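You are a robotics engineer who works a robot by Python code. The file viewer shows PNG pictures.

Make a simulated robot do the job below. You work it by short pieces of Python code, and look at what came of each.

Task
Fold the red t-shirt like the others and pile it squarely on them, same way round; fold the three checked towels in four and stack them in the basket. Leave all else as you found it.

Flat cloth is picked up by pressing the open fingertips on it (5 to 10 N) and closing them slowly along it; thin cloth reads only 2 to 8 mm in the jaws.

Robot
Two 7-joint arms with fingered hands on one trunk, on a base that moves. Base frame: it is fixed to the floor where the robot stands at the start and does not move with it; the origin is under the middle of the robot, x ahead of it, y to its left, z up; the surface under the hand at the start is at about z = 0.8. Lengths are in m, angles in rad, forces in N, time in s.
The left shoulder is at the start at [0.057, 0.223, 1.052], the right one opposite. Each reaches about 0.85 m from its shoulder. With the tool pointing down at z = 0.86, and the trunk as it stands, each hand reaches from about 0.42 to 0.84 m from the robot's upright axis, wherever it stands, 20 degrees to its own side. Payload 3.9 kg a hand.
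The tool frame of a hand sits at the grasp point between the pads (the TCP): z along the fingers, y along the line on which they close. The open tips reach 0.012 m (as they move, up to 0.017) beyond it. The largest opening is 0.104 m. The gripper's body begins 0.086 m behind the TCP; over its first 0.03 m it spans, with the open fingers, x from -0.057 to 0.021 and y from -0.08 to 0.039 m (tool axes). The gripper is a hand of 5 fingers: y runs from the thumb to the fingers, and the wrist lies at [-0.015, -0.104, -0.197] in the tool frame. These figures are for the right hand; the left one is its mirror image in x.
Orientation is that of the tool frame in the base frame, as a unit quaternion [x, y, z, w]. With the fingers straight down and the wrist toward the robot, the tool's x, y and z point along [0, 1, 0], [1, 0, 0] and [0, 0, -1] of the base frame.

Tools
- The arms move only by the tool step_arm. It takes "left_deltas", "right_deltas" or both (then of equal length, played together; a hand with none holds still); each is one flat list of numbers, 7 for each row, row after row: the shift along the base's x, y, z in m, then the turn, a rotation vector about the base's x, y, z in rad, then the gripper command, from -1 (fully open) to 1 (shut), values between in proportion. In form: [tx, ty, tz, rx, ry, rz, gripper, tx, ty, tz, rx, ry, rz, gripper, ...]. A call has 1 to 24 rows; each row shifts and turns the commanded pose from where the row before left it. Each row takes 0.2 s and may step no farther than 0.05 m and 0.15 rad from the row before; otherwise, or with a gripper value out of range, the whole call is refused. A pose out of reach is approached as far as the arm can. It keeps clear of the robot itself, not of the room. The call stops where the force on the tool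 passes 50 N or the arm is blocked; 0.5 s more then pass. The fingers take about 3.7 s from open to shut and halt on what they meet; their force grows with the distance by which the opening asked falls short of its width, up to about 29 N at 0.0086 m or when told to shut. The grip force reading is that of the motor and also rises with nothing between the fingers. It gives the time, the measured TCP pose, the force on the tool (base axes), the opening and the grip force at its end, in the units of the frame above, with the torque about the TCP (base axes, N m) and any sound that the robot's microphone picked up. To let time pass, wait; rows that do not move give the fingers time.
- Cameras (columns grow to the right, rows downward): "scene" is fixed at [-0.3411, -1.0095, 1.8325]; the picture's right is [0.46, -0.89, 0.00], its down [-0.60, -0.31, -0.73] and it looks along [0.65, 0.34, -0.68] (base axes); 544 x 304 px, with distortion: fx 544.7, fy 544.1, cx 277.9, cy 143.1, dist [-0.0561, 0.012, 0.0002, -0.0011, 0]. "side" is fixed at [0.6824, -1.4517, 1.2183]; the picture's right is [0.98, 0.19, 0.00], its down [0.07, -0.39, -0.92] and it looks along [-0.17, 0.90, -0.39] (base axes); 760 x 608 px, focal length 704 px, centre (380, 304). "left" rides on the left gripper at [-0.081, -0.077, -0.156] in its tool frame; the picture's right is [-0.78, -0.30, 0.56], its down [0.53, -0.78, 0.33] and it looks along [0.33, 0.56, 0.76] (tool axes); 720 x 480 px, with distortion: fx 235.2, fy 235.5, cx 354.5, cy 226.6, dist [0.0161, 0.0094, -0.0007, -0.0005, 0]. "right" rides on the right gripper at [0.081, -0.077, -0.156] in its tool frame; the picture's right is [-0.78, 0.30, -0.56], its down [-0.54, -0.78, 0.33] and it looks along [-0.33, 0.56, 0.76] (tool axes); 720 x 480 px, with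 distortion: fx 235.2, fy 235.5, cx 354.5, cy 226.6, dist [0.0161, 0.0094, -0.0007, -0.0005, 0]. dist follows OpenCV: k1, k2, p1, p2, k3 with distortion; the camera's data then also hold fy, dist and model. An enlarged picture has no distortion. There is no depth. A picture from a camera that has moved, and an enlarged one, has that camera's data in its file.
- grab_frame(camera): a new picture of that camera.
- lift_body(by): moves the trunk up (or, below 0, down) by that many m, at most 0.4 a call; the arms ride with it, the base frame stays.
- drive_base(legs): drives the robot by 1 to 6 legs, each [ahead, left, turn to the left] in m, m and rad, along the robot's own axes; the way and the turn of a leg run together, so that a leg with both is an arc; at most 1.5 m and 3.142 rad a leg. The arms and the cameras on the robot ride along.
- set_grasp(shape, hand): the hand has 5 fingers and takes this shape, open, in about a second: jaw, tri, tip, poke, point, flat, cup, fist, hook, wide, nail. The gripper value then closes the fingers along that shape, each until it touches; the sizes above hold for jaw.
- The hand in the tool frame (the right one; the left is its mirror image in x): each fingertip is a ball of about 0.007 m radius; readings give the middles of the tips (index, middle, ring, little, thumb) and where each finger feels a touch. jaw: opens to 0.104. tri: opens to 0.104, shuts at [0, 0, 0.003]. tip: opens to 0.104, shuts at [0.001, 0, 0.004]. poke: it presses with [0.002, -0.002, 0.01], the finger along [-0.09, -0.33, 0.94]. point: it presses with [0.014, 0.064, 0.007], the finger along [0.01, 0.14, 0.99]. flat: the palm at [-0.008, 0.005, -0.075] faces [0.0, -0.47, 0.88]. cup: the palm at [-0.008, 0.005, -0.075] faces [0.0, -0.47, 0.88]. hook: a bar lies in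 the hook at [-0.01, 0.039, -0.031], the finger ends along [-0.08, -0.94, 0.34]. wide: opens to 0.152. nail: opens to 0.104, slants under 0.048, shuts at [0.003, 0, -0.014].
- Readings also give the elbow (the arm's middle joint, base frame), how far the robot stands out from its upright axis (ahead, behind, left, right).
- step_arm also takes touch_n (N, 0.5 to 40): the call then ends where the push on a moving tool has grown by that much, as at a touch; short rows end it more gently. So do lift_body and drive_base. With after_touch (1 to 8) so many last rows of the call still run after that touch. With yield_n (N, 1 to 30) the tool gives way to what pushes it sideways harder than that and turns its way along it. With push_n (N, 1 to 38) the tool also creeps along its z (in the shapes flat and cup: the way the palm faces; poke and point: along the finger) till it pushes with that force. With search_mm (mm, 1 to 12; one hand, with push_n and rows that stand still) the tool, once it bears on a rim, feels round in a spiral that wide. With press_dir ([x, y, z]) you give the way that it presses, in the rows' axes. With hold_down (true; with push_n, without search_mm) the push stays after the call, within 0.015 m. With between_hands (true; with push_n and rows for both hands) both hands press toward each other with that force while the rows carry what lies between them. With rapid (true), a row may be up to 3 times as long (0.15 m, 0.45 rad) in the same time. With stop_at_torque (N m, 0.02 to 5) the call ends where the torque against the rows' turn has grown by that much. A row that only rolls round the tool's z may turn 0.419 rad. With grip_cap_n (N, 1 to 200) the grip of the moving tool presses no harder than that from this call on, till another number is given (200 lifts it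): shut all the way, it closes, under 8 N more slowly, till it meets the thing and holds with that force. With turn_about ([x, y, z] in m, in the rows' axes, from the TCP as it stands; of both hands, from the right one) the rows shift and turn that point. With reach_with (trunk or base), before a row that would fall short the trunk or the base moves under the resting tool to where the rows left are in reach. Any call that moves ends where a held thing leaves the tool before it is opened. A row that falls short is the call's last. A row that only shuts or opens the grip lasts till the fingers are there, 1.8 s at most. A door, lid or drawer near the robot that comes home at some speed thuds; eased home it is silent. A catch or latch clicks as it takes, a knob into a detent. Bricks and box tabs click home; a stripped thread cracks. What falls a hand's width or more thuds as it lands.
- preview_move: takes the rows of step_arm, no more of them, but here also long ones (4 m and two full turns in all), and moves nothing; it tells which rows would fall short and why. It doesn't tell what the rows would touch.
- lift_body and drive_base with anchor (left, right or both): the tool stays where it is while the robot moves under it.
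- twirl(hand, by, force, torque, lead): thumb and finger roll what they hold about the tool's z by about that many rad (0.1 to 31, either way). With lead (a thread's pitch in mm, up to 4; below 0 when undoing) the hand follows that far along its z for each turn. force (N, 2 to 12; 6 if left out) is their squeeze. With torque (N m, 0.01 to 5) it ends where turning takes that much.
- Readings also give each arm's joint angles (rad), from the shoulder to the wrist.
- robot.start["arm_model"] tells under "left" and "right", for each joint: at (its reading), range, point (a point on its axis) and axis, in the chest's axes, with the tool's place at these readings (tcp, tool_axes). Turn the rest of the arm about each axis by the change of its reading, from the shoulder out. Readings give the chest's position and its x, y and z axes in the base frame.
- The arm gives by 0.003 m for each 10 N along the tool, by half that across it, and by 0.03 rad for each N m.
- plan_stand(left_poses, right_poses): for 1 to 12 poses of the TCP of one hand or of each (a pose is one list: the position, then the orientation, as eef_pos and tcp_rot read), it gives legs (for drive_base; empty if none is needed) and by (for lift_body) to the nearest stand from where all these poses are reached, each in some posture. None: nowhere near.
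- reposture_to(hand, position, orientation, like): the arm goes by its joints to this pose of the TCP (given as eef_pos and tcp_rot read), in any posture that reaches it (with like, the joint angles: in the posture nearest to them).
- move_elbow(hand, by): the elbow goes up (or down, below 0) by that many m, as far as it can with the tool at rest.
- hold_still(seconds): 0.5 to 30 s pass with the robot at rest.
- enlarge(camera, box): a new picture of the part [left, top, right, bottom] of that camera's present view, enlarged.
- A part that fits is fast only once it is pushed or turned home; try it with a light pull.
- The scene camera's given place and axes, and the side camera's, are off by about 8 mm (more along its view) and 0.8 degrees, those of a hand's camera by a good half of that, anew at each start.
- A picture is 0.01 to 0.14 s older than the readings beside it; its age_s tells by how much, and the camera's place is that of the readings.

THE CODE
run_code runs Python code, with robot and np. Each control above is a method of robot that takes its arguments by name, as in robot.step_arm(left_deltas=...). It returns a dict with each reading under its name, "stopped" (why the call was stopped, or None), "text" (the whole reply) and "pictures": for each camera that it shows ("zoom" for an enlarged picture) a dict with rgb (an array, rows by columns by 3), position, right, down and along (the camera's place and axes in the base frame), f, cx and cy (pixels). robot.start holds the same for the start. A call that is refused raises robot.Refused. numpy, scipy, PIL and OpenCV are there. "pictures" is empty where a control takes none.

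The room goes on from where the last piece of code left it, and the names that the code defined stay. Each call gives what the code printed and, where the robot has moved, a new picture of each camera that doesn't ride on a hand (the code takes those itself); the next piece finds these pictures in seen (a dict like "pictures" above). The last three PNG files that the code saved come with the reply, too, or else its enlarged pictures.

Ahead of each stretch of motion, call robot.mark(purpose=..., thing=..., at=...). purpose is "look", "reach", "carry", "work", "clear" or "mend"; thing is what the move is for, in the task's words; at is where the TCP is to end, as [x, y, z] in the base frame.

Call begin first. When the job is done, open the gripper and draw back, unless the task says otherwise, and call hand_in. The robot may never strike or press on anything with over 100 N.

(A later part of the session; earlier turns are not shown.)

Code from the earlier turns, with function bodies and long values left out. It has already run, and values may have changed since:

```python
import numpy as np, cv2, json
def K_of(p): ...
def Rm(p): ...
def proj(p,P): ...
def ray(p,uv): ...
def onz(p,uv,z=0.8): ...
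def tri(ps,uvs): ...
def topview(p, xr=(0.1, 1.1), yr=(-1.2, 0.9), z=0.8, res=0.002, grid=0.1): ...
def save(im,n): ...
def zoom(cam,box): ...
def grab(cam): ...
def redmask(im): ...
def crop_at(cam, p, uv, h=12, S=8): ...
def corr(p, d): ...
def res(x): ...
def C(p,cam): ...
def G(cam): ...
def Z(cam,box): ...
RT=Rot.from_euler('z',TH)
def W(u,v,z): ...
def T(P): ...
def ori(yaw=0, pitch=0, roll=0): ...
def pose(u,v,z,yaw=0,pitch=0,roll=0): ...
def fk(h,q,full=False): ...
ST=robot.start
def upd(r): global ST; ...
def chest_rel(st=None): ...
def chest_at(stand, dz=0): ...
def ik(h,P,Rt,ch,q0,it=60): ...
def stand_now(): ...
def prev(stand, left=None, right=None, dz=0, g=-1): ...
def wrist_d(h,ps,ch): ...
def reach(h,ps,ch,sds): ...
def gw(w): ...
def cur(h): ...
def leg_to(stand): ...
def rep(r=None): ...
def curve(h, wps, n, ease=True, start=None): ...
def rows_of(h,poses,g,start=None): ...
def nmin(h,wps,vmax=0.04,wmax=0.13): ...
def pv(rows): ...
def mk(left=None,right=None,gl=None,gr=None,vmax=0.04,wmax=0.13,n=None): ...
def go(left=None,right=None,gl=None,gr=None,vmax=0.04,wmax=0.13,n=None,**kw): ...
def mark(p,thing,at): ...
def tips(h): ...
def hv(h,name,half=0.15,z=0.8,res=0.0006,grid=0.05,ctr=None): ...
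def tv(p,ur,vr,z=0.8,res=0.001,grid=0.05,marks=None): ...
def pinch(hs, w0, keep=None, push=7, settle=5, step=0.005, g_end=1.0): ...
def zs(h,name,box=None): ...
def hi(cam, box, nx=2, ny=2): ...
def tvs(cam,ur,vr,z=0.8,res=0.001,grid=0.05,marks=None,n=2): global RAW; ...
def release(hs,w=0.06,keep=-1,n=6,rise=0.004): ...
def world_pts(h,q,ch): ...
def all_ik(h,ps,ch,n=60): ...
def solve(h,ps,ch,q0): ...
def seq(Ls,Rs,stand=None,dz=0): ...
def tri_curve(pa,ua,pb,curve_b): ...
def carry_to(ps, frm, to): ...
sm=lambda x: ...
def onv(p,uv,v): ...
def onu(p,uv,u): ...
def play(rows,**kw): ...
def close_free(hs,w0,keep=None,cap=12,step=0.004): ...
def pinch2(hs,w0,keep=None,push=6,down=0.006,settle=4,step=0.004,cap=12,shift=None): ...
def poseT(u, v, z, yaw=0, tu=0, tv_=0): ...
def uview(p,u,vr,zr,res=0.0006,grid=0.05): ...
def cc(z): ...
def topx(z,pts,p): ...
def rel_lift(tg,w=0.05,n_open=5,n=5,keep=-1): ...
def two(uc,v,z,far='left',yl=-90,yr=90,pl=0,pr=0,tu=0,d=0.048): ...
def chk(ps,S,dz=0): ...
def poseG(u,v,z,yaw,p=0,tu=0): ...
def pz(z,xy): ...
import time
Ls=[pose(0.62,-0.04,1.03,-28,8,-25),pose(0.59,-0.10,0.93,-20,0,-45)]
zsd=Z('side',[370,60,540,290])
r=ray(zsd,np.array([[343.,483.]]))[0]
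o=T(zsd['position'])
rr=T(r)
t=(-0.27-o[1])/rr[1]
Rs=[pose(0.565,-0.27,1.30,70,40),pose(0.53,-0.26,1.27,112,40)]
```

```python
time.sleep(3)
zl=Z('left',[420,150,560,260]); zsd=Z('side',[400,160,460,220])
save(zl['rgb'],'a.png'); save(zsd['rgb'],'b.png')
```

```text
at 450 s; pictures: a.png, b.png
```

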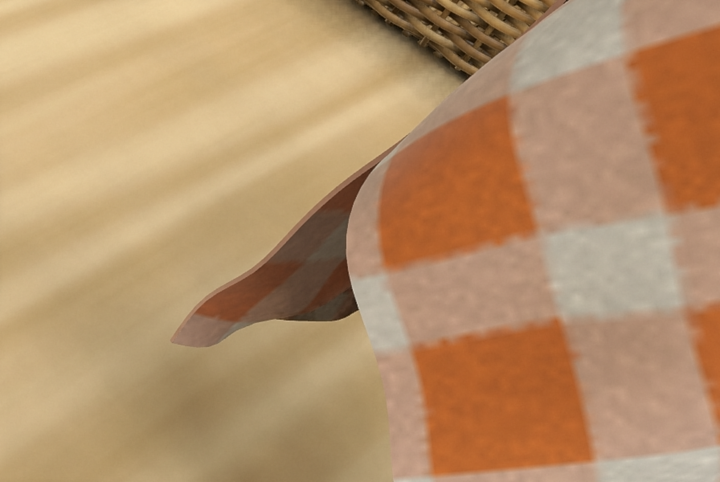

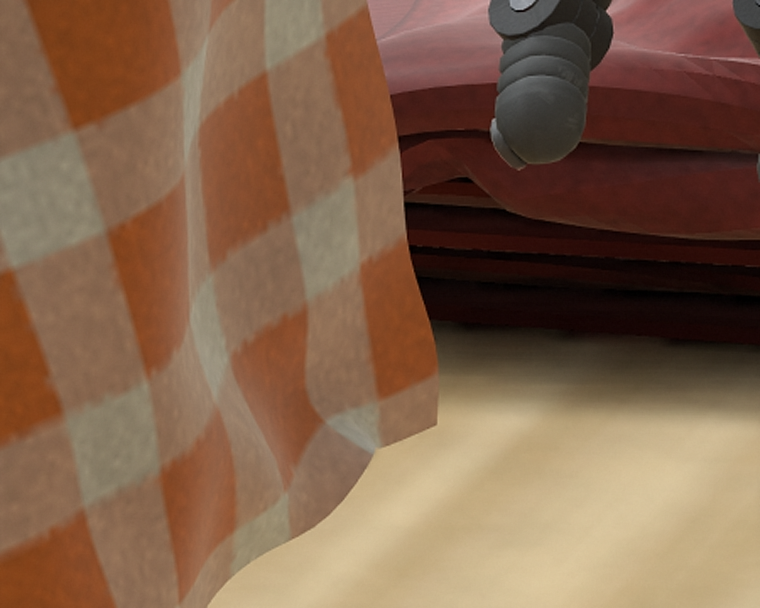

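```python
for nm,a,b in [('tip',(171,342),(437,425)),('edge1',(193,311),(438,375)),('edge2',(265,262),(407,240)),('edge3',(312,212),(398,150)),('bot1',(212,345),(378,448))]:
    X,e=tri([zl,zsd],[a,b]); print(nm,np.round(T(X),4),np.round(e,1))
print(T(zl['position']),T(zsd['position']))
bot=[(437,425),(378,448),(350,495),(290,540),(240,575),(210,608)]
for a in [(240,330),(270,320),(340,320)]: print(tri_curve(zl,a,zsd,bot))
```

```text
tip [ 0.5821 -0.2258  0.9065] [4.4 6.6]
edge1 [ 0.5831 -0.2291  0.9158] [4.2 6.2]
edge2 [ 0.5778 -0.2311  0.9385] [6.2 8.4]
edge3 [ 0.577  -0.2341  0.9539] [5.8 7.5]
bot1 [ 0.5755 -0.2367  0.905 ] [2.6 3.9]
[ 0.53560027 -0.02411361  1.09499011] [ 0.87780159 -1.34177139  1.21422778]
(array([ 0.575, -0.254,  0.9  ]), array([0.2, 0.4]))
(array([ 0.573, -0.266,  0.899]), array([0.1, 0.4]))
(array([ 0.563, -0.293,  0.893]), array([3.6, 6. ]))
at 450 s; pictures: none, as the robot has not moved
```

```python
tg=pose(0.578,-0.240,0.921,-36,0,-45)
mark('mend','orange checked towel',tg)
go(left=[pose(0.603,-0.185,0.925,-34,0,-45),tg],gl=gw(0.036),n=8); rep(); time.sleep(1.5)
zl=Z('left',[290,190,450,330]); zsd=Z('side',[400,150,470,220]); save(zl['rgb'],'a.png'); save(zsd['rgb'],'b.png')
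```

```text
t 451.7 stopped: None | stand [ 0.049 -0.19  -0.036] chest z 1.0556
  left [ 0.578  -0.2411  0.9212] ypr [-36.   -0.1 -44.8] F [0.6 0.8 0.2] open 0.0373 grip 0.0 elbow [0.39 0.16 0.95] q [ 1.38  0.45 -1.01  1.54  1.63 -1.06  0.54]
  right [ 0.5301 -0.261   1.2701] ypr [ 1.121e+02  4.040e+01 -1.000e-01] F [-0.   0.1 -0.6] open 0.0 grip 9.8 elbow [ 0.42 -0.48  1.13] q [ 1.93  0.25 -0.47  0.82  2.24 -1.83 -0.7 ]
at 452 s; pictures: scene, side, a.png, b.png
```

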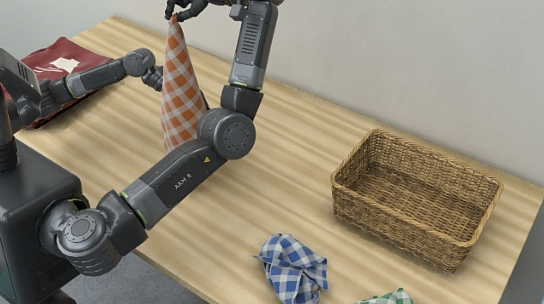

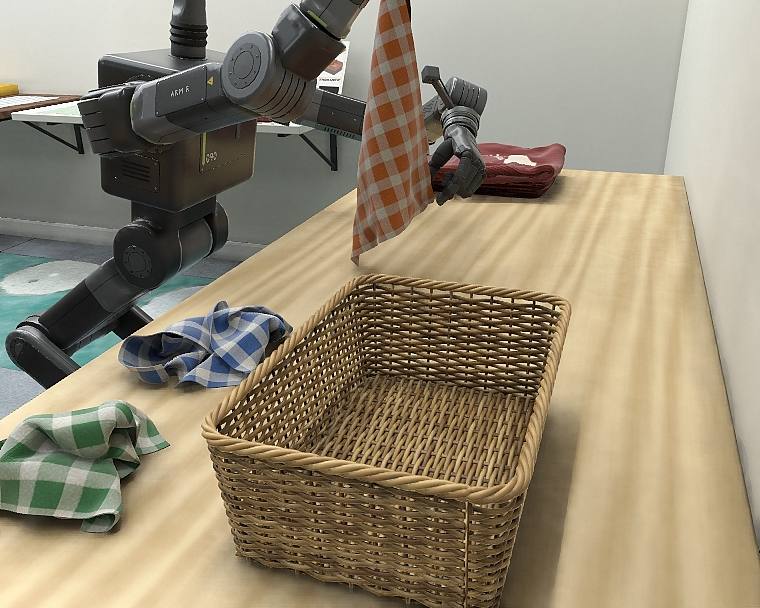

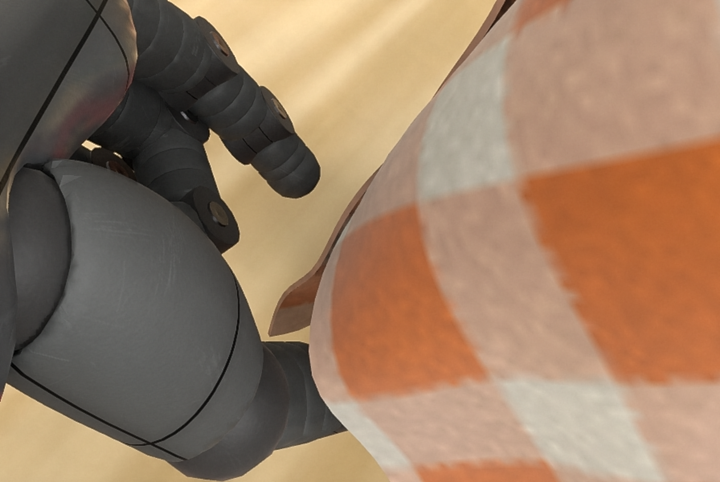

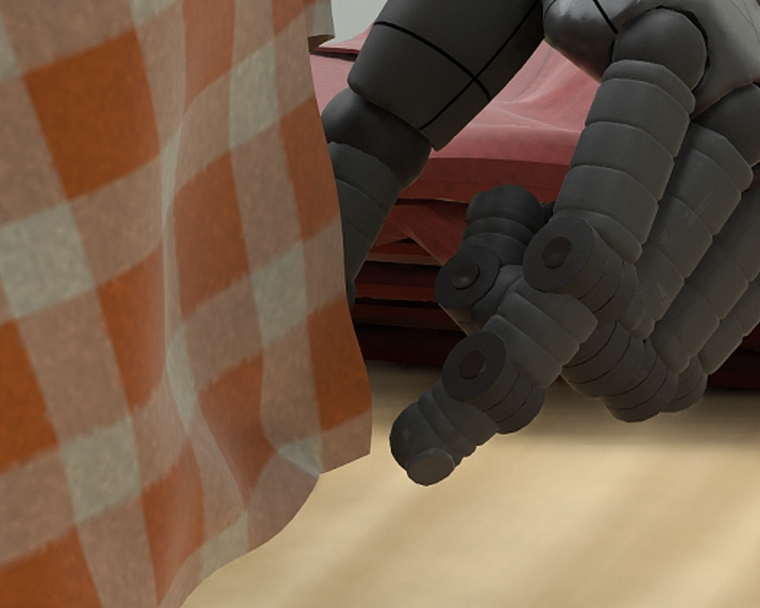

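```python
c=tips('left')[[0,4]].mean(0); print(c,proj(zsd,RT.apply(c)),proj(zl,RT.apply(c)))
X,e=tri([zl,zsd],[(269,335),(369,455)]); print('tip',np.round(T(X),4),np.round(e,1))
X,e=tri([zl,zsd],[(281,300),(371,412)]); print('e1',np.round(T(X),4),np.round(e,1))
close_free(['left'],{'left':0.036},{'left':0},cap=11,step=0.005)
zl=Z('left',[290,190,450,330]); zsd=Z('side',[400,150,470,220]); save(zl['rgb'],'a.png'); save(zsd['rgb'],'b.png');print(ST['left_fingertips'])
```

```text
[ 0.57633815 -0.24287744  0.91885799] [[327.92545372 407.56653546]] [[315.18838225 272.76536874]]
tip [ 0.579  -0.2287  0.9061] [7.2 8.8]
e1 [ 0.5804 -0.2332  0.9158] [7.5 9. ]
t 456.4 stopped: None | stand [ 0.049 -0.19  -0.036] chest z 1.0556
  left [ 0.578  -0.2409  0.9212] ypr [-36.   -0.1 -44.8] F [0.6 0.9 0.2] open 0.0017 grip 10.9 elbow [0.39 0.16 0.95] q [ 1.38  0.45 -1.01  1.54  1.63 -1.06  0.54]
  right [ 0.53   -0.2608  1.2702] ypr [ 1.121e+02  4.040e+01 -1.000e-01] F [-0.   0.1 -0.6] open 0.0 grip 9.5 elbow [ 0.42 -0.48  1.13] q [ 1.93  0.25 -0.47  0.82  2.24 -1.83 -0.7 ]
[[-0.0015, 0.0082, 0.0042], [0.0088, -0.0034, -0.0571], [0.025, -0.0059, -0.0645], [0.0357, -0.0056, -0.0697], [-0.0011, -0.0072, 0.0036]]
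at 456 s; pictures: scene, side, a.png, b.png
```

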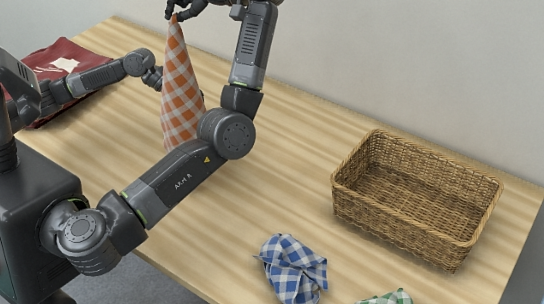

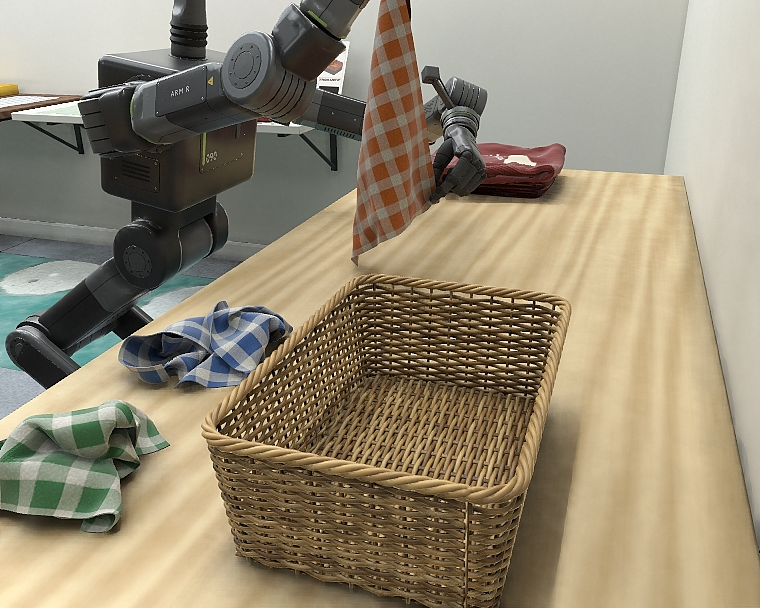

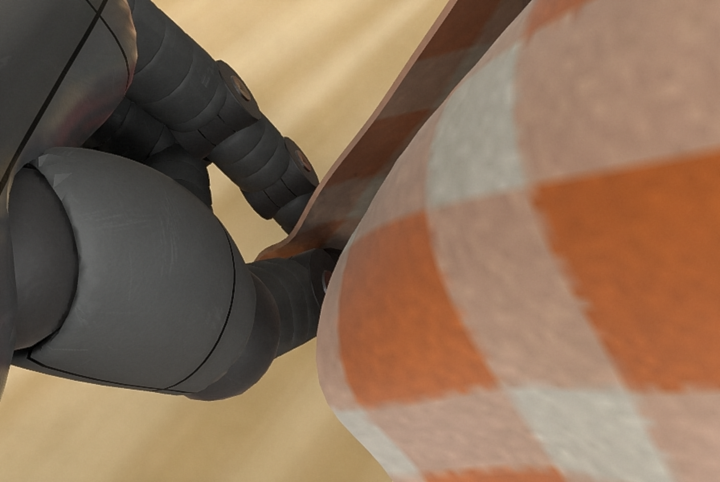

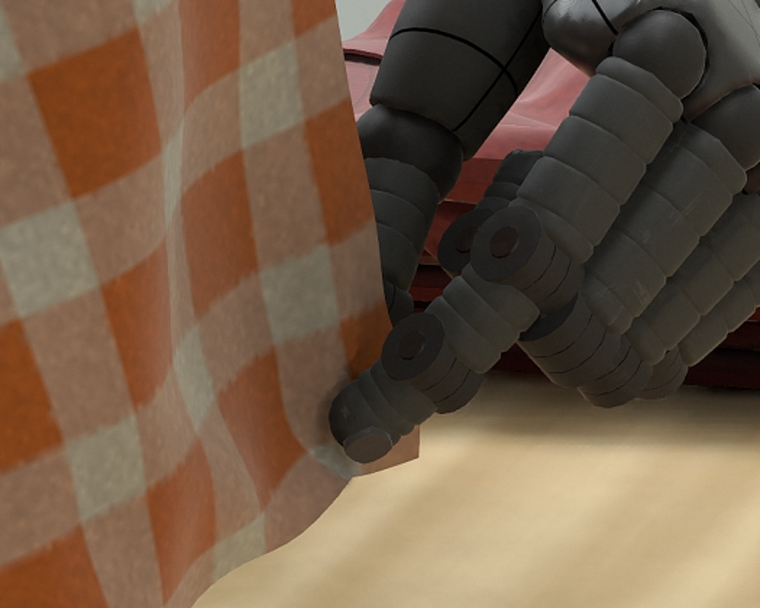

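```python
vl,vr=-0.01,-0.38
Rs=[pose(0.60,-0.32,1.24,70,28,-5),pose(0.70,vr,1.11,20,12,-15)]
Ls=[pose(0.63,-0.09,0.99,-28,5,-20),pose(0.70,vl,1.11,-20,12,15)]
a=curve('left',Ls,16);b=curve('right',Rs,16); print(np.round(np.linalg.norm(a[:,:3]-b[:,:3],axis=1),3))
mark('work','orange checked towel',Rs[-1])
go(left=Ls,right=Rs,gl=1,gr=1,vmax=0.03,wmax=0.12); rep(); time.sleep(1)
z=Z('scene',[130,0,290,150]); save(uview(z,0.70,(-0.45,0.05),(0.78,1.15)),'a.png'); save(np.hstack([G('left')['rgb'],G('right')['rgb']]),'b.png')
```

```text
[0.351 0.348 0.344 0.341 0.34  0.34  0.341 0.342 0.342 0.344 0.347 0.351
 0.357 0.363 0.367 0.37 ]
t 460.9 stopped: None | stand [ 0.049 -0.19  -0.036] chest z 1.0553
  left [ 0.7003 -0.0111  1.1096] ypr [-20.3  12.1  15. ] F [ 0.7 -2.1  0.6] open 0.0017 grip 11.4 elbow [0.38 0.2  1.12] q [ 1.95  0.58 -1.14  1.44  1.07 -1.46  0.36]
  right [ 0.699  -0.3792  1.1096] ypr [ 19.8  12.  -14.9] F [ 0.1  3.  -0.3] open 0.0 grip 10.1 elbow [ 0.38 -0.58  1.11] q [ 1.93  0.6  -1.09  1.46  1.05 -1.5   0.35]
at 462 s; pictures: scene, side, a.png, b.png
```

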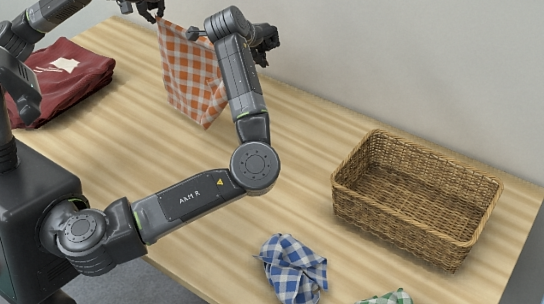

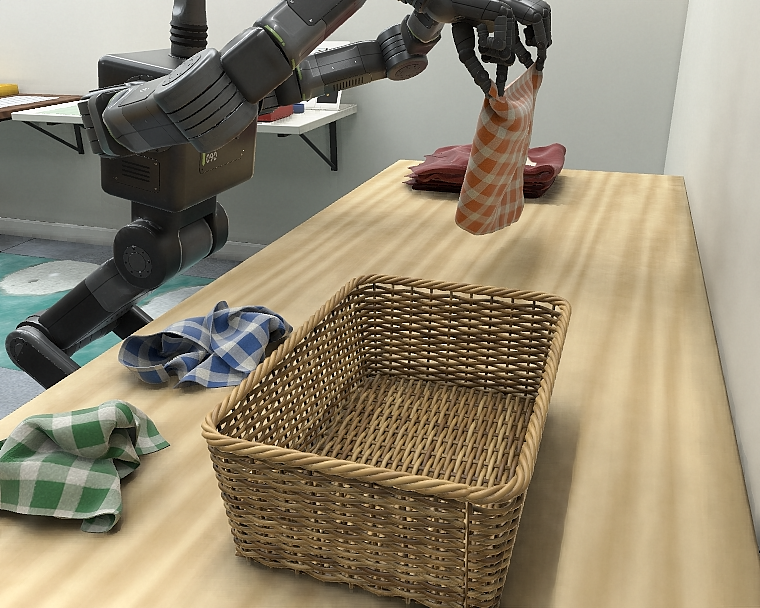

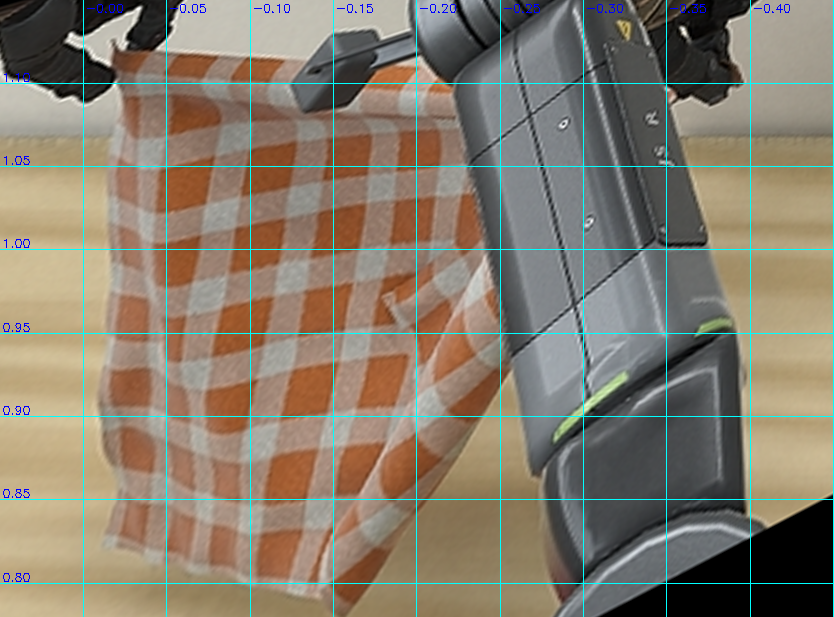

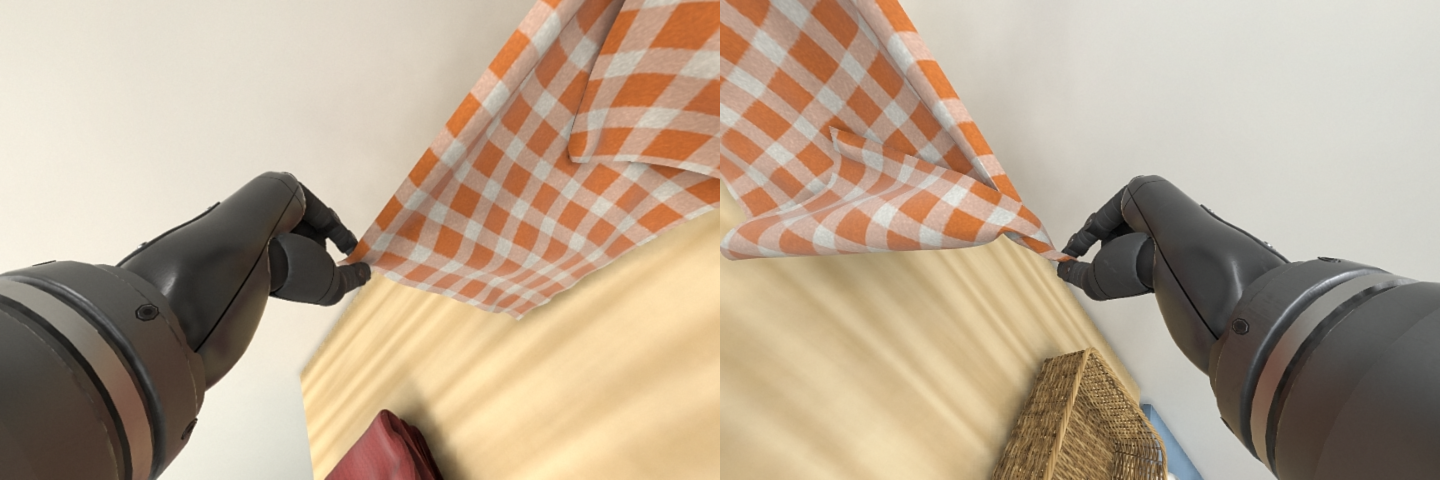

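```python
save(Z('right',[200,130,400,300])['rgb'],'a.png'); save(Z('side',[440,50,570,250])['rgb'],'b.png'); save(Z('right',[0,0,400,300])['rgb'],'c.png')
```

```text
at 462 s; pictures: a.png, b.png, c.png
```

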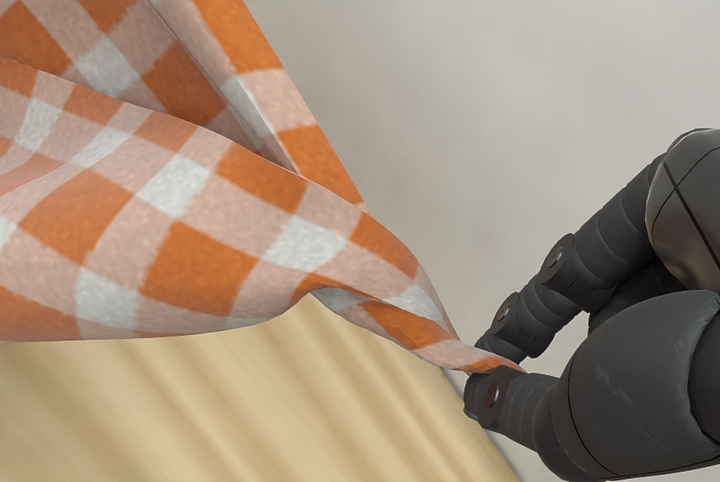

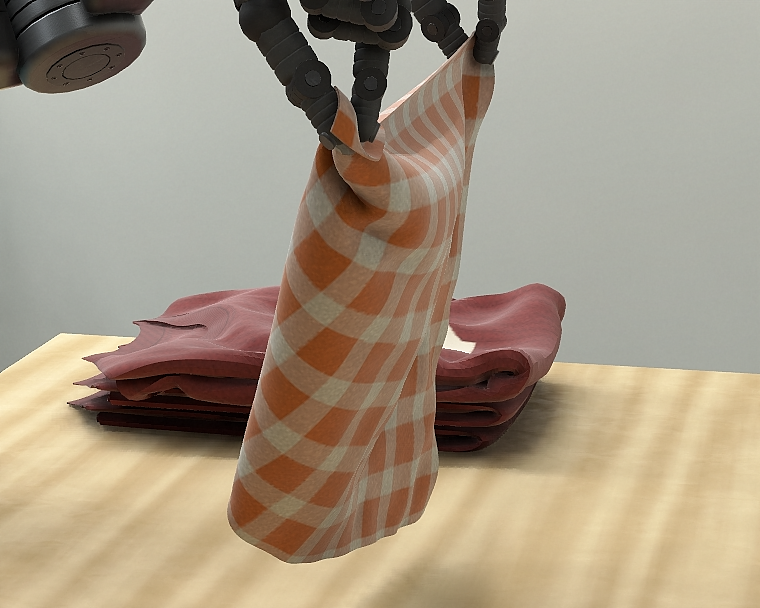

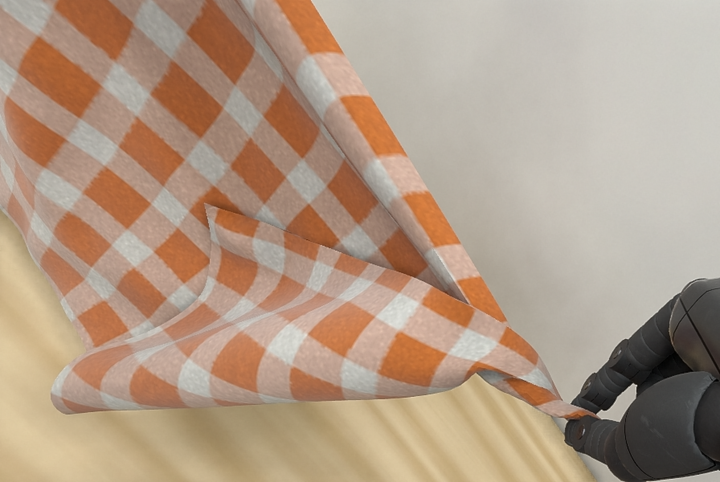

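```python
vl,vr=-0.012,-0.374
Ls=[pose(0.56,vl,1.13,-25,12,8),pose(0.47,vl,1.10,-30,5,5),pose(0.57,vl,0.96,-25,8,8),pose(0.74,vl,0.845,-20,15,10)]
Rs=[pose(0.56,vr,1.13,25,12,-8),pose(0.47,vr,1.10,30,5,-5),pose(0.57,vr,0.96,25,15,-8),pose(0.74,vr,0.85,20,35,-5)]
mark('mend','orange checked towel',Rs[-1])
go(left=Ls,right=Rs,gl=1,gr=1,vmax=0.035); rep()
hv('left','a.png',half=0.25,res=0.0008,ctr=(0.6,-0.18)); hv('right','b.png',half=0.25,res=0.0008,ctr=(0.6,-0.22)); save(Z('side',[330,170,560,320])['rgb'],'c.png')
```

```text
t 469.5 stopped: None | stand [ 0.049 -0.19  -0.036] chest z 1.0565
  left [ 0.739  -0.0113  0.8447] ypr [-20.   14.8  10.1] F [0.8 0.3 0.7] open 0.0017 grip 10.5 elbow [0.36 0.22 0.98] q [ 1.44  0.68 -1.24  1.53  0.73 -0.97  0.57]
  right [ 0.7401 -0.3751  0.8505] ypr [20.5 34.9 -5.5] F [ 0.   0.7 -0.6] open 0.0 grip 10.1 elbow [ 0.32 -0.64  0.93] q [ 1.17  0.79 -1.07  1.67  0.35 -0.64  0.81]
at 469 s; pictures: scene, side, a.png, b.png, c.png
```

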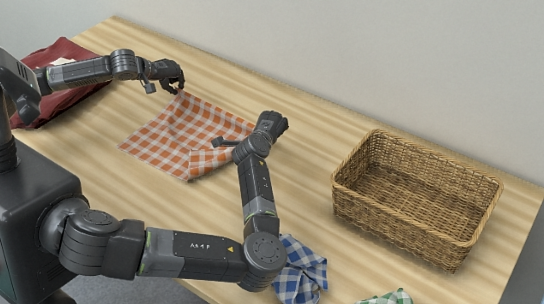

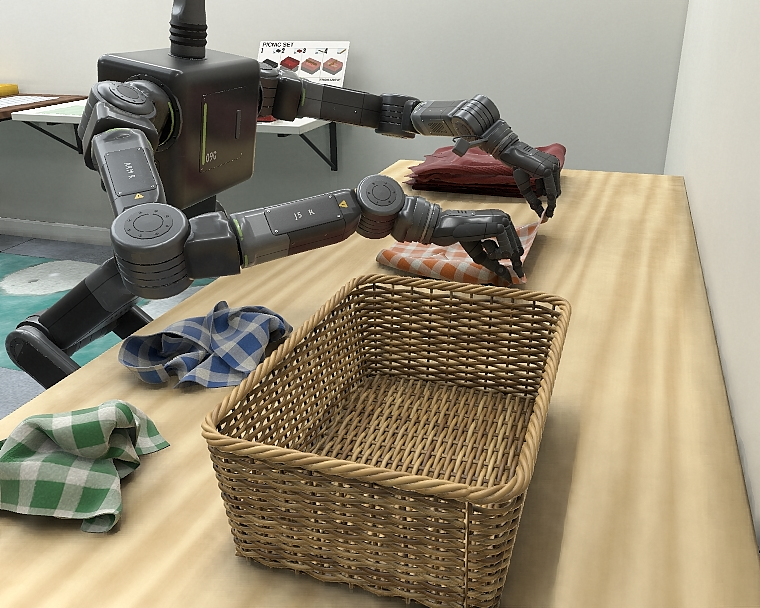

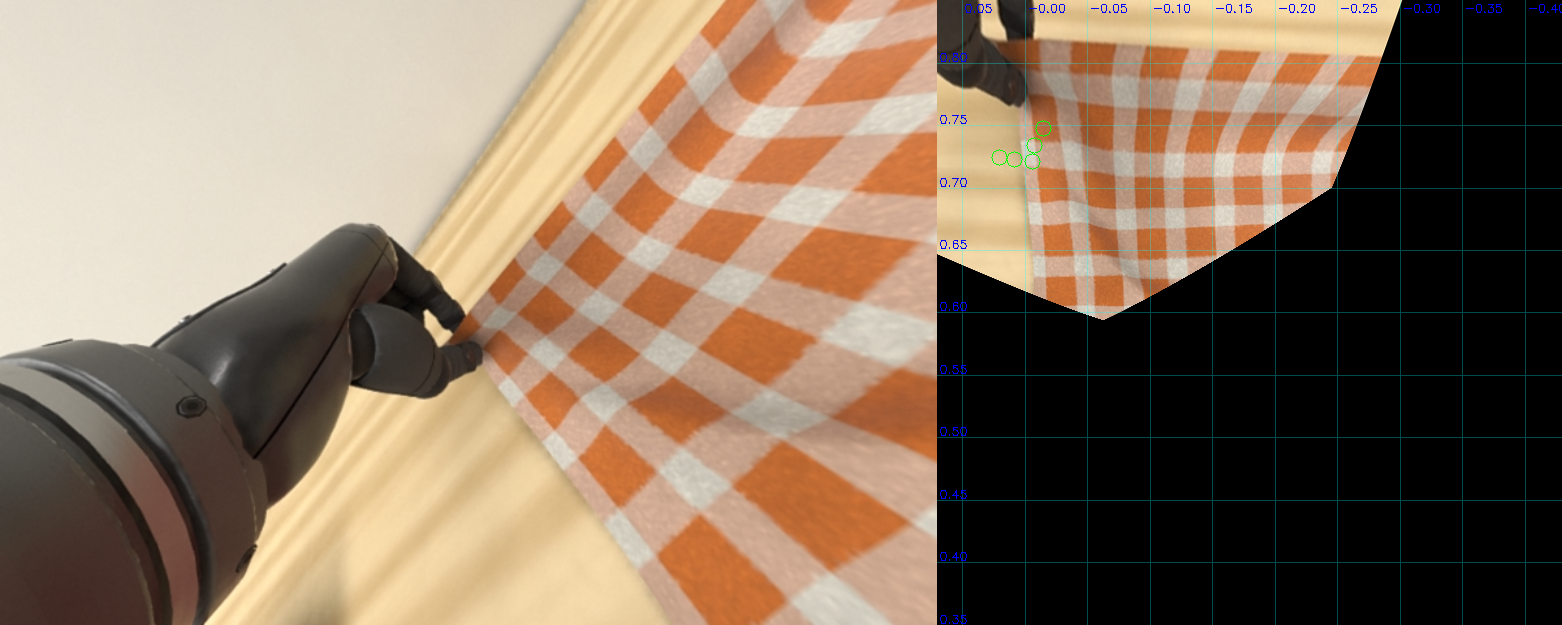

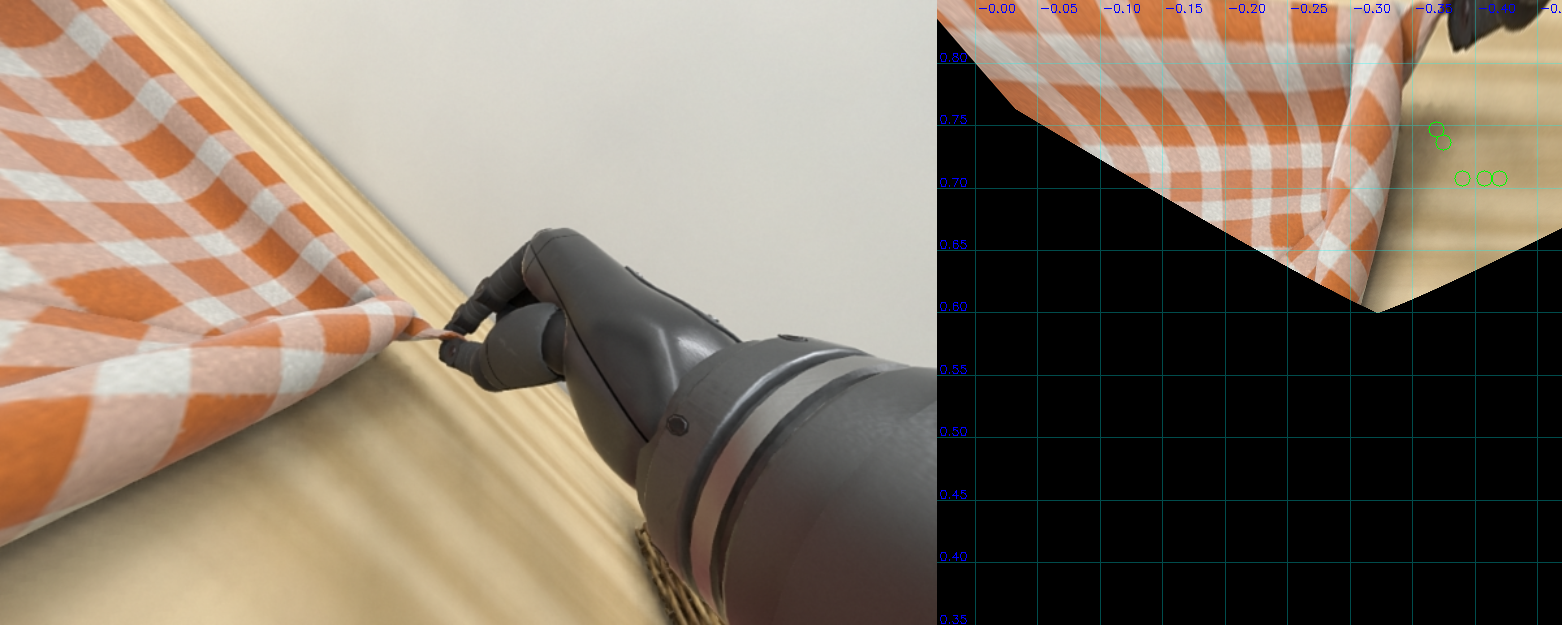

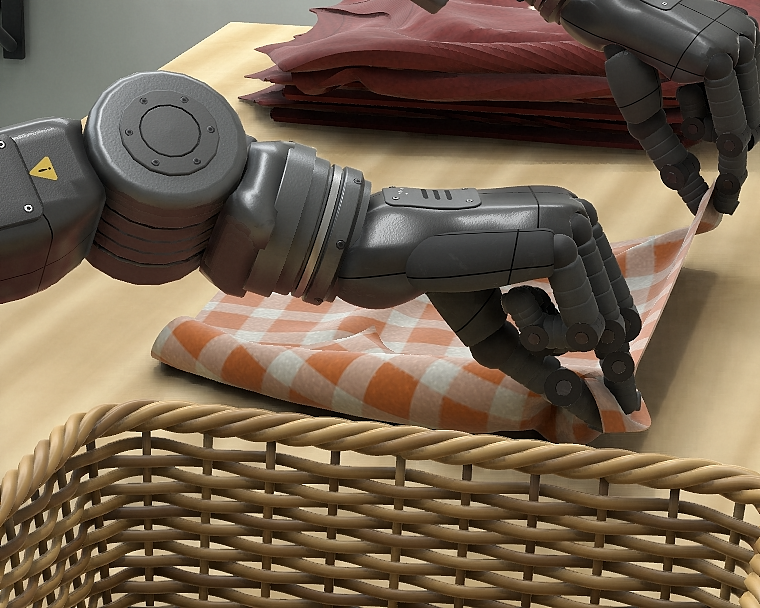

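```python
mark('mend','orange checked towel',pose(0.70,-0.42,0.93))
rel_lift({'right':[pose(0.735,-0.405,0.875,22,28,0),pose(0.68,-0.42,0.95,35,5,5)]},keep=0,w=0.045,n_open=4,n=7)
hv('right','b.png',half=0.2,res=0.0007,ctr=(0.62,-0.24)); save(Z('side',[330,170,560,320])['rgb'],'c.png'); save(tvs('scene',(0.42,0.82),(-0.45,0.05),0.804,0.0006,0.05),'a.png')
```

```text
t 473.1 stopped: None | stand [ 0.049 -0.19  -0.036] chest z 1.0554
  left [ 0.7389 -0.0112  0.8448] ypr [-20.   14.8  10.1] F [0.7 0.7 1.1] open 0.0017 grip 10.8 elbow [0.36 0.22 0.98] q [ 1.44  0.68 -1.24  1.54  0.73 -0.97  0.57]
  right [ 0.6792 -0.4198  0.9499] ypr [34.8  5.2  5.4] F [-0.1 -0.2 -0.1] open 0.0446 grip 0.0 elbow [ 0.34 -0.65  1.05] q [ 1.71  0.86 -1.24  1.42  1.63 -1.13 -0.04]
at 473 s; pictures: scene, side, b.png, c.png, a.png
```

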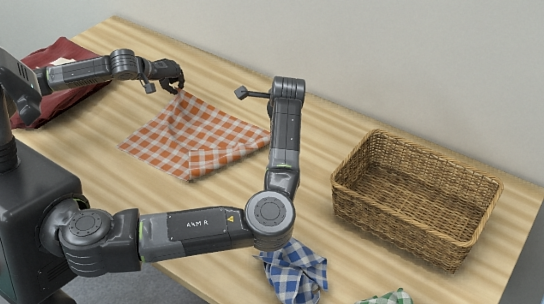

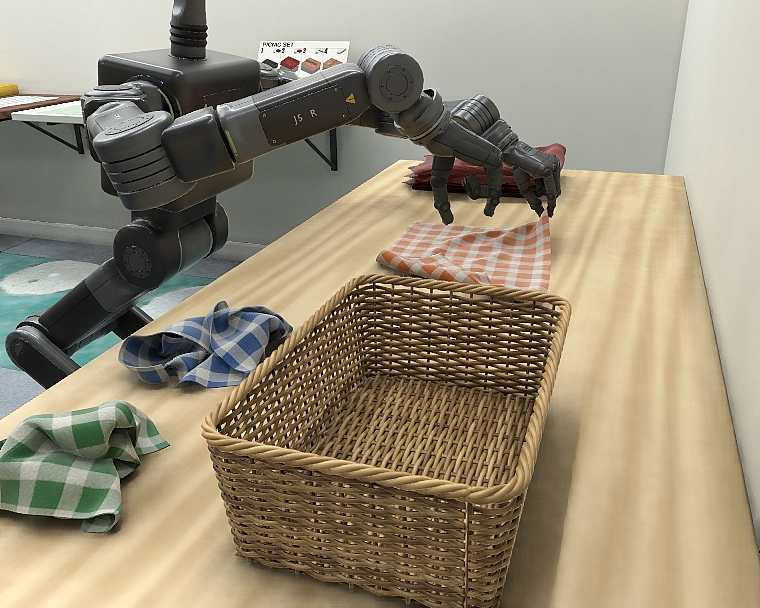

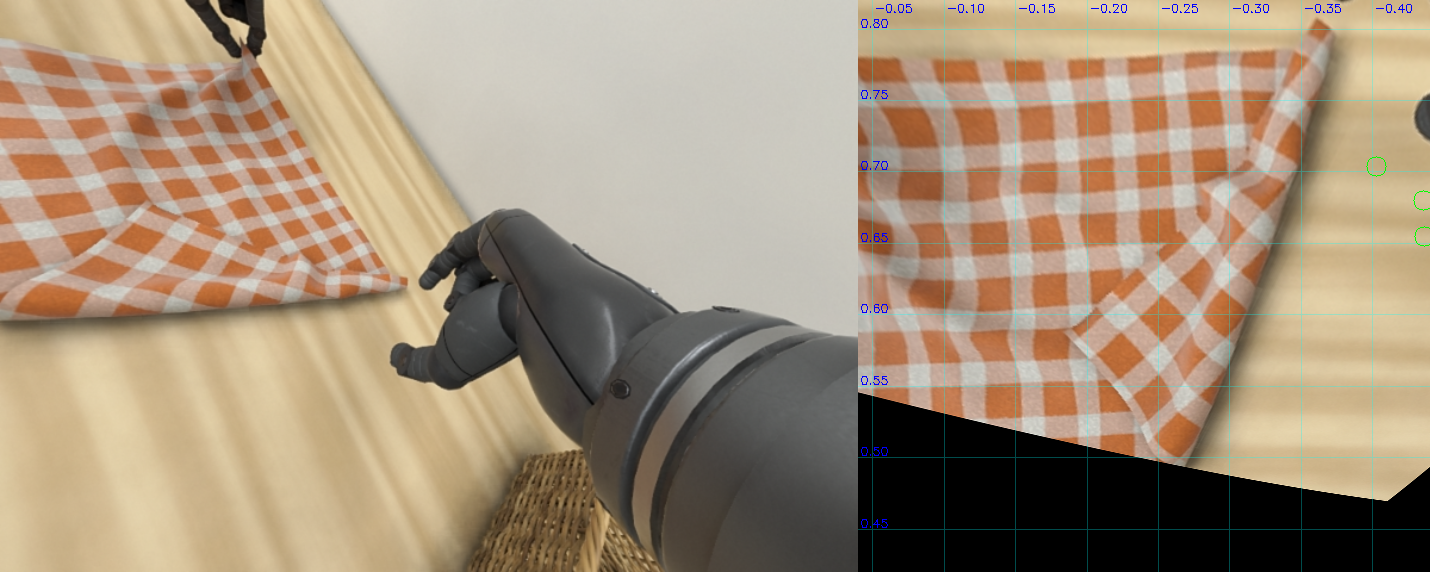

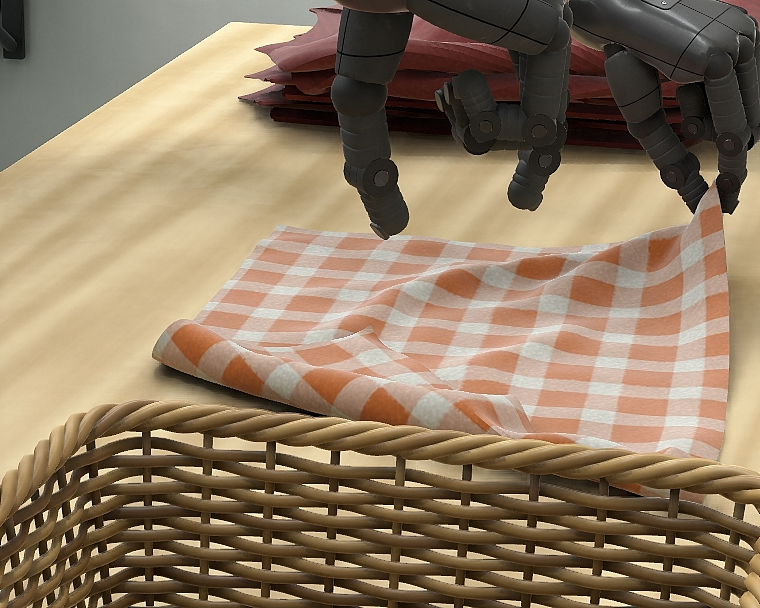

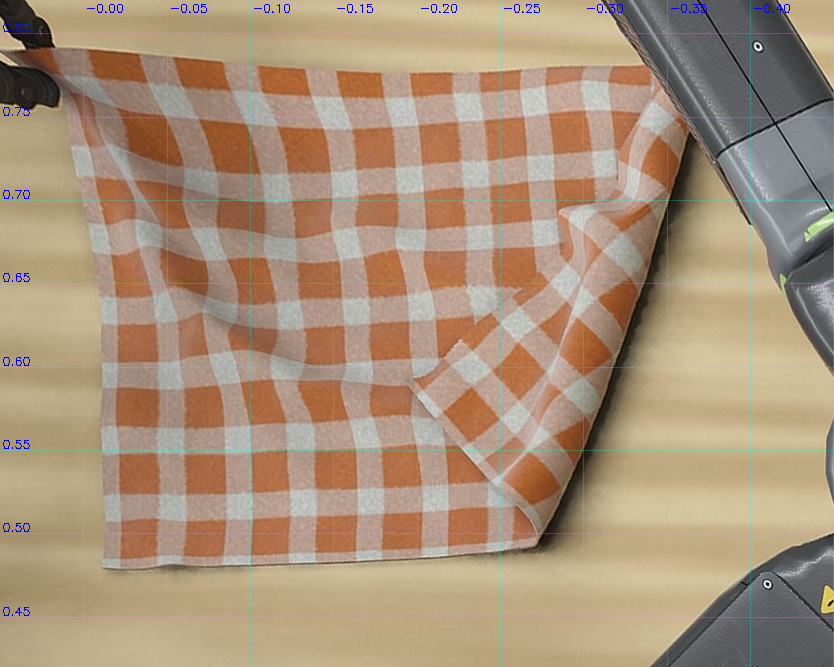

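```python
zr=Z('right',[60,120,240,270]); save(tv(zr,(0.53,0.66),(-0.28,-0.15),0.806,0.00025,0.02),'a.png')
zsc=Z('scene',[175,135,225,175]); save(tv(zsc,(0.53,0.66),(-0.28,-0.15),0.806,0.00025,0.02),'b.png')
zsd=Z('side',[410,235,480,285]); save(zsd['rgb'],'c.png')
```

```text
at 473 s; pictures: a.png, b.png, c.png
```

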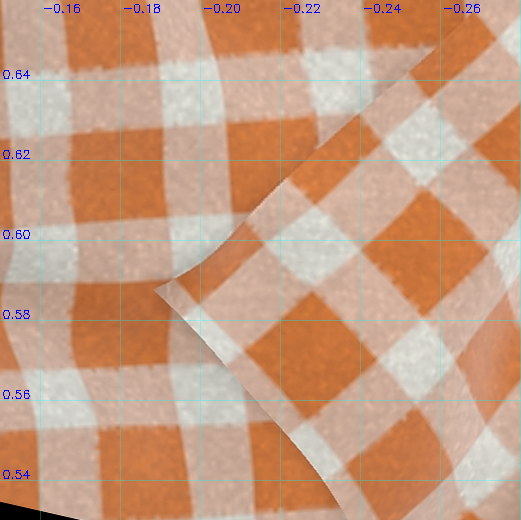

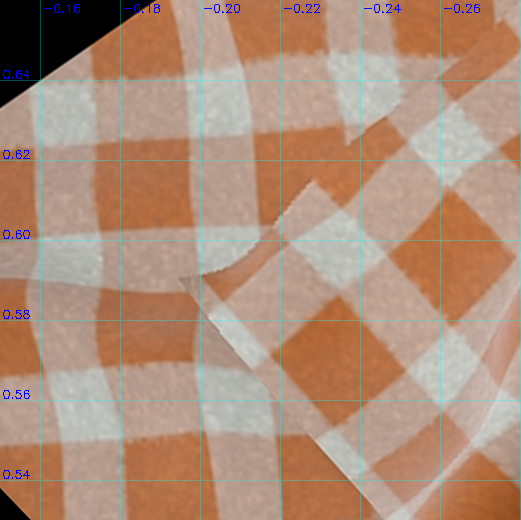

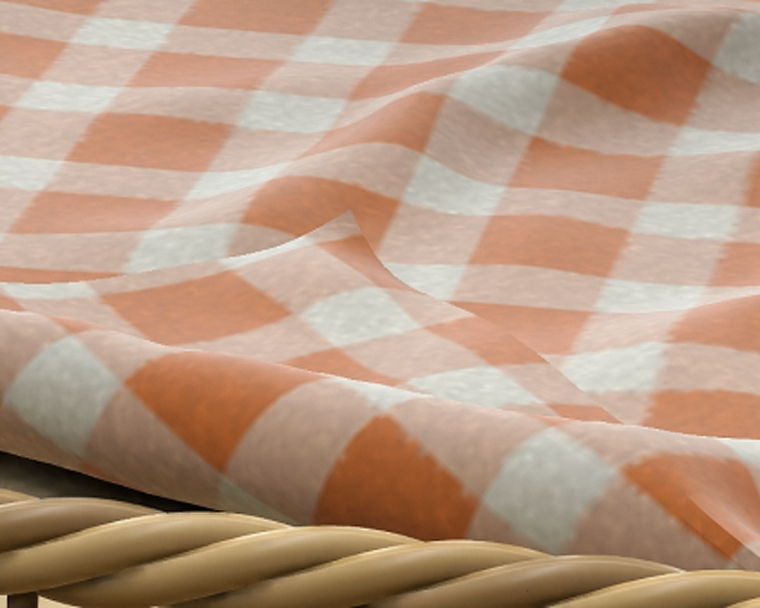

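```python
X,e=tri([zr,zsd],[proj(zr,W(0.588,-0.188,0.806))[0],(350,212)]); print(T(X),e)
X,e=tri([zr,zsc],[proj(zr,W(0.588,-0.188,0.806))[0],proj(zsc,W(0.591,-0.194,0.806))[0]]); print(T(X),e)
tg=pose(0.587,-0.209,0.826,88)
mark('reach','orange checked towel',tg)
go(left=[pose(0.765,-0.003,0.822,-20,15,10)],right=[pose(0.62,-0.27,0.89,72),tg],gl=1,gr=gw(0.03),vmax=0.035); rep()
z=Z('right',[260,170,440,350]); im=tv(z,(0.53,0.65),(-0.27,-0.15),0.806,0.00025,0.02,marks=tips('right')[[0,4]])
save(np.hstack([z['rgb'][:480],im[:480]]),'a.png'); save(Z('side',[410,215,500,285])['rgb'],'c.png')
```

```text
[ 0.58741792 -0.18960067  0.80771417] [1.570826731616073, 3.0969370385499624]
[ 0.58761382 -0.19560058  0.81180566] [8.356607331159749, 6.869399176157377]
t 476.4 stopped: None | stand [ 0.049 -0.19  -0.036] chest z 1.0561
  left [ 0.765  -0.003   0.8229] ypr [-19.8  15.1   9.7] F [0.3 0.3 0.6] open 0.0017 grip 11.2 elbow [0.37 0.21 0.97] q [ 1.43  0.64 -1.26  1.39  0.75 -0.87  0.52]
  right [ 0.5874 -0.2084  0.8259] ypr [87.8 -0.   0.1] F [-0.1 -0.2 -0.2] open 0.0284 grip 0.0 elbow [ 0.4  -0.55  0.99] q [ 1.52  0.47 -1.3   1.45  1.72 -1.17 -0.64]
at 476 s; pictures: scene, side, a.png, c.png
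```

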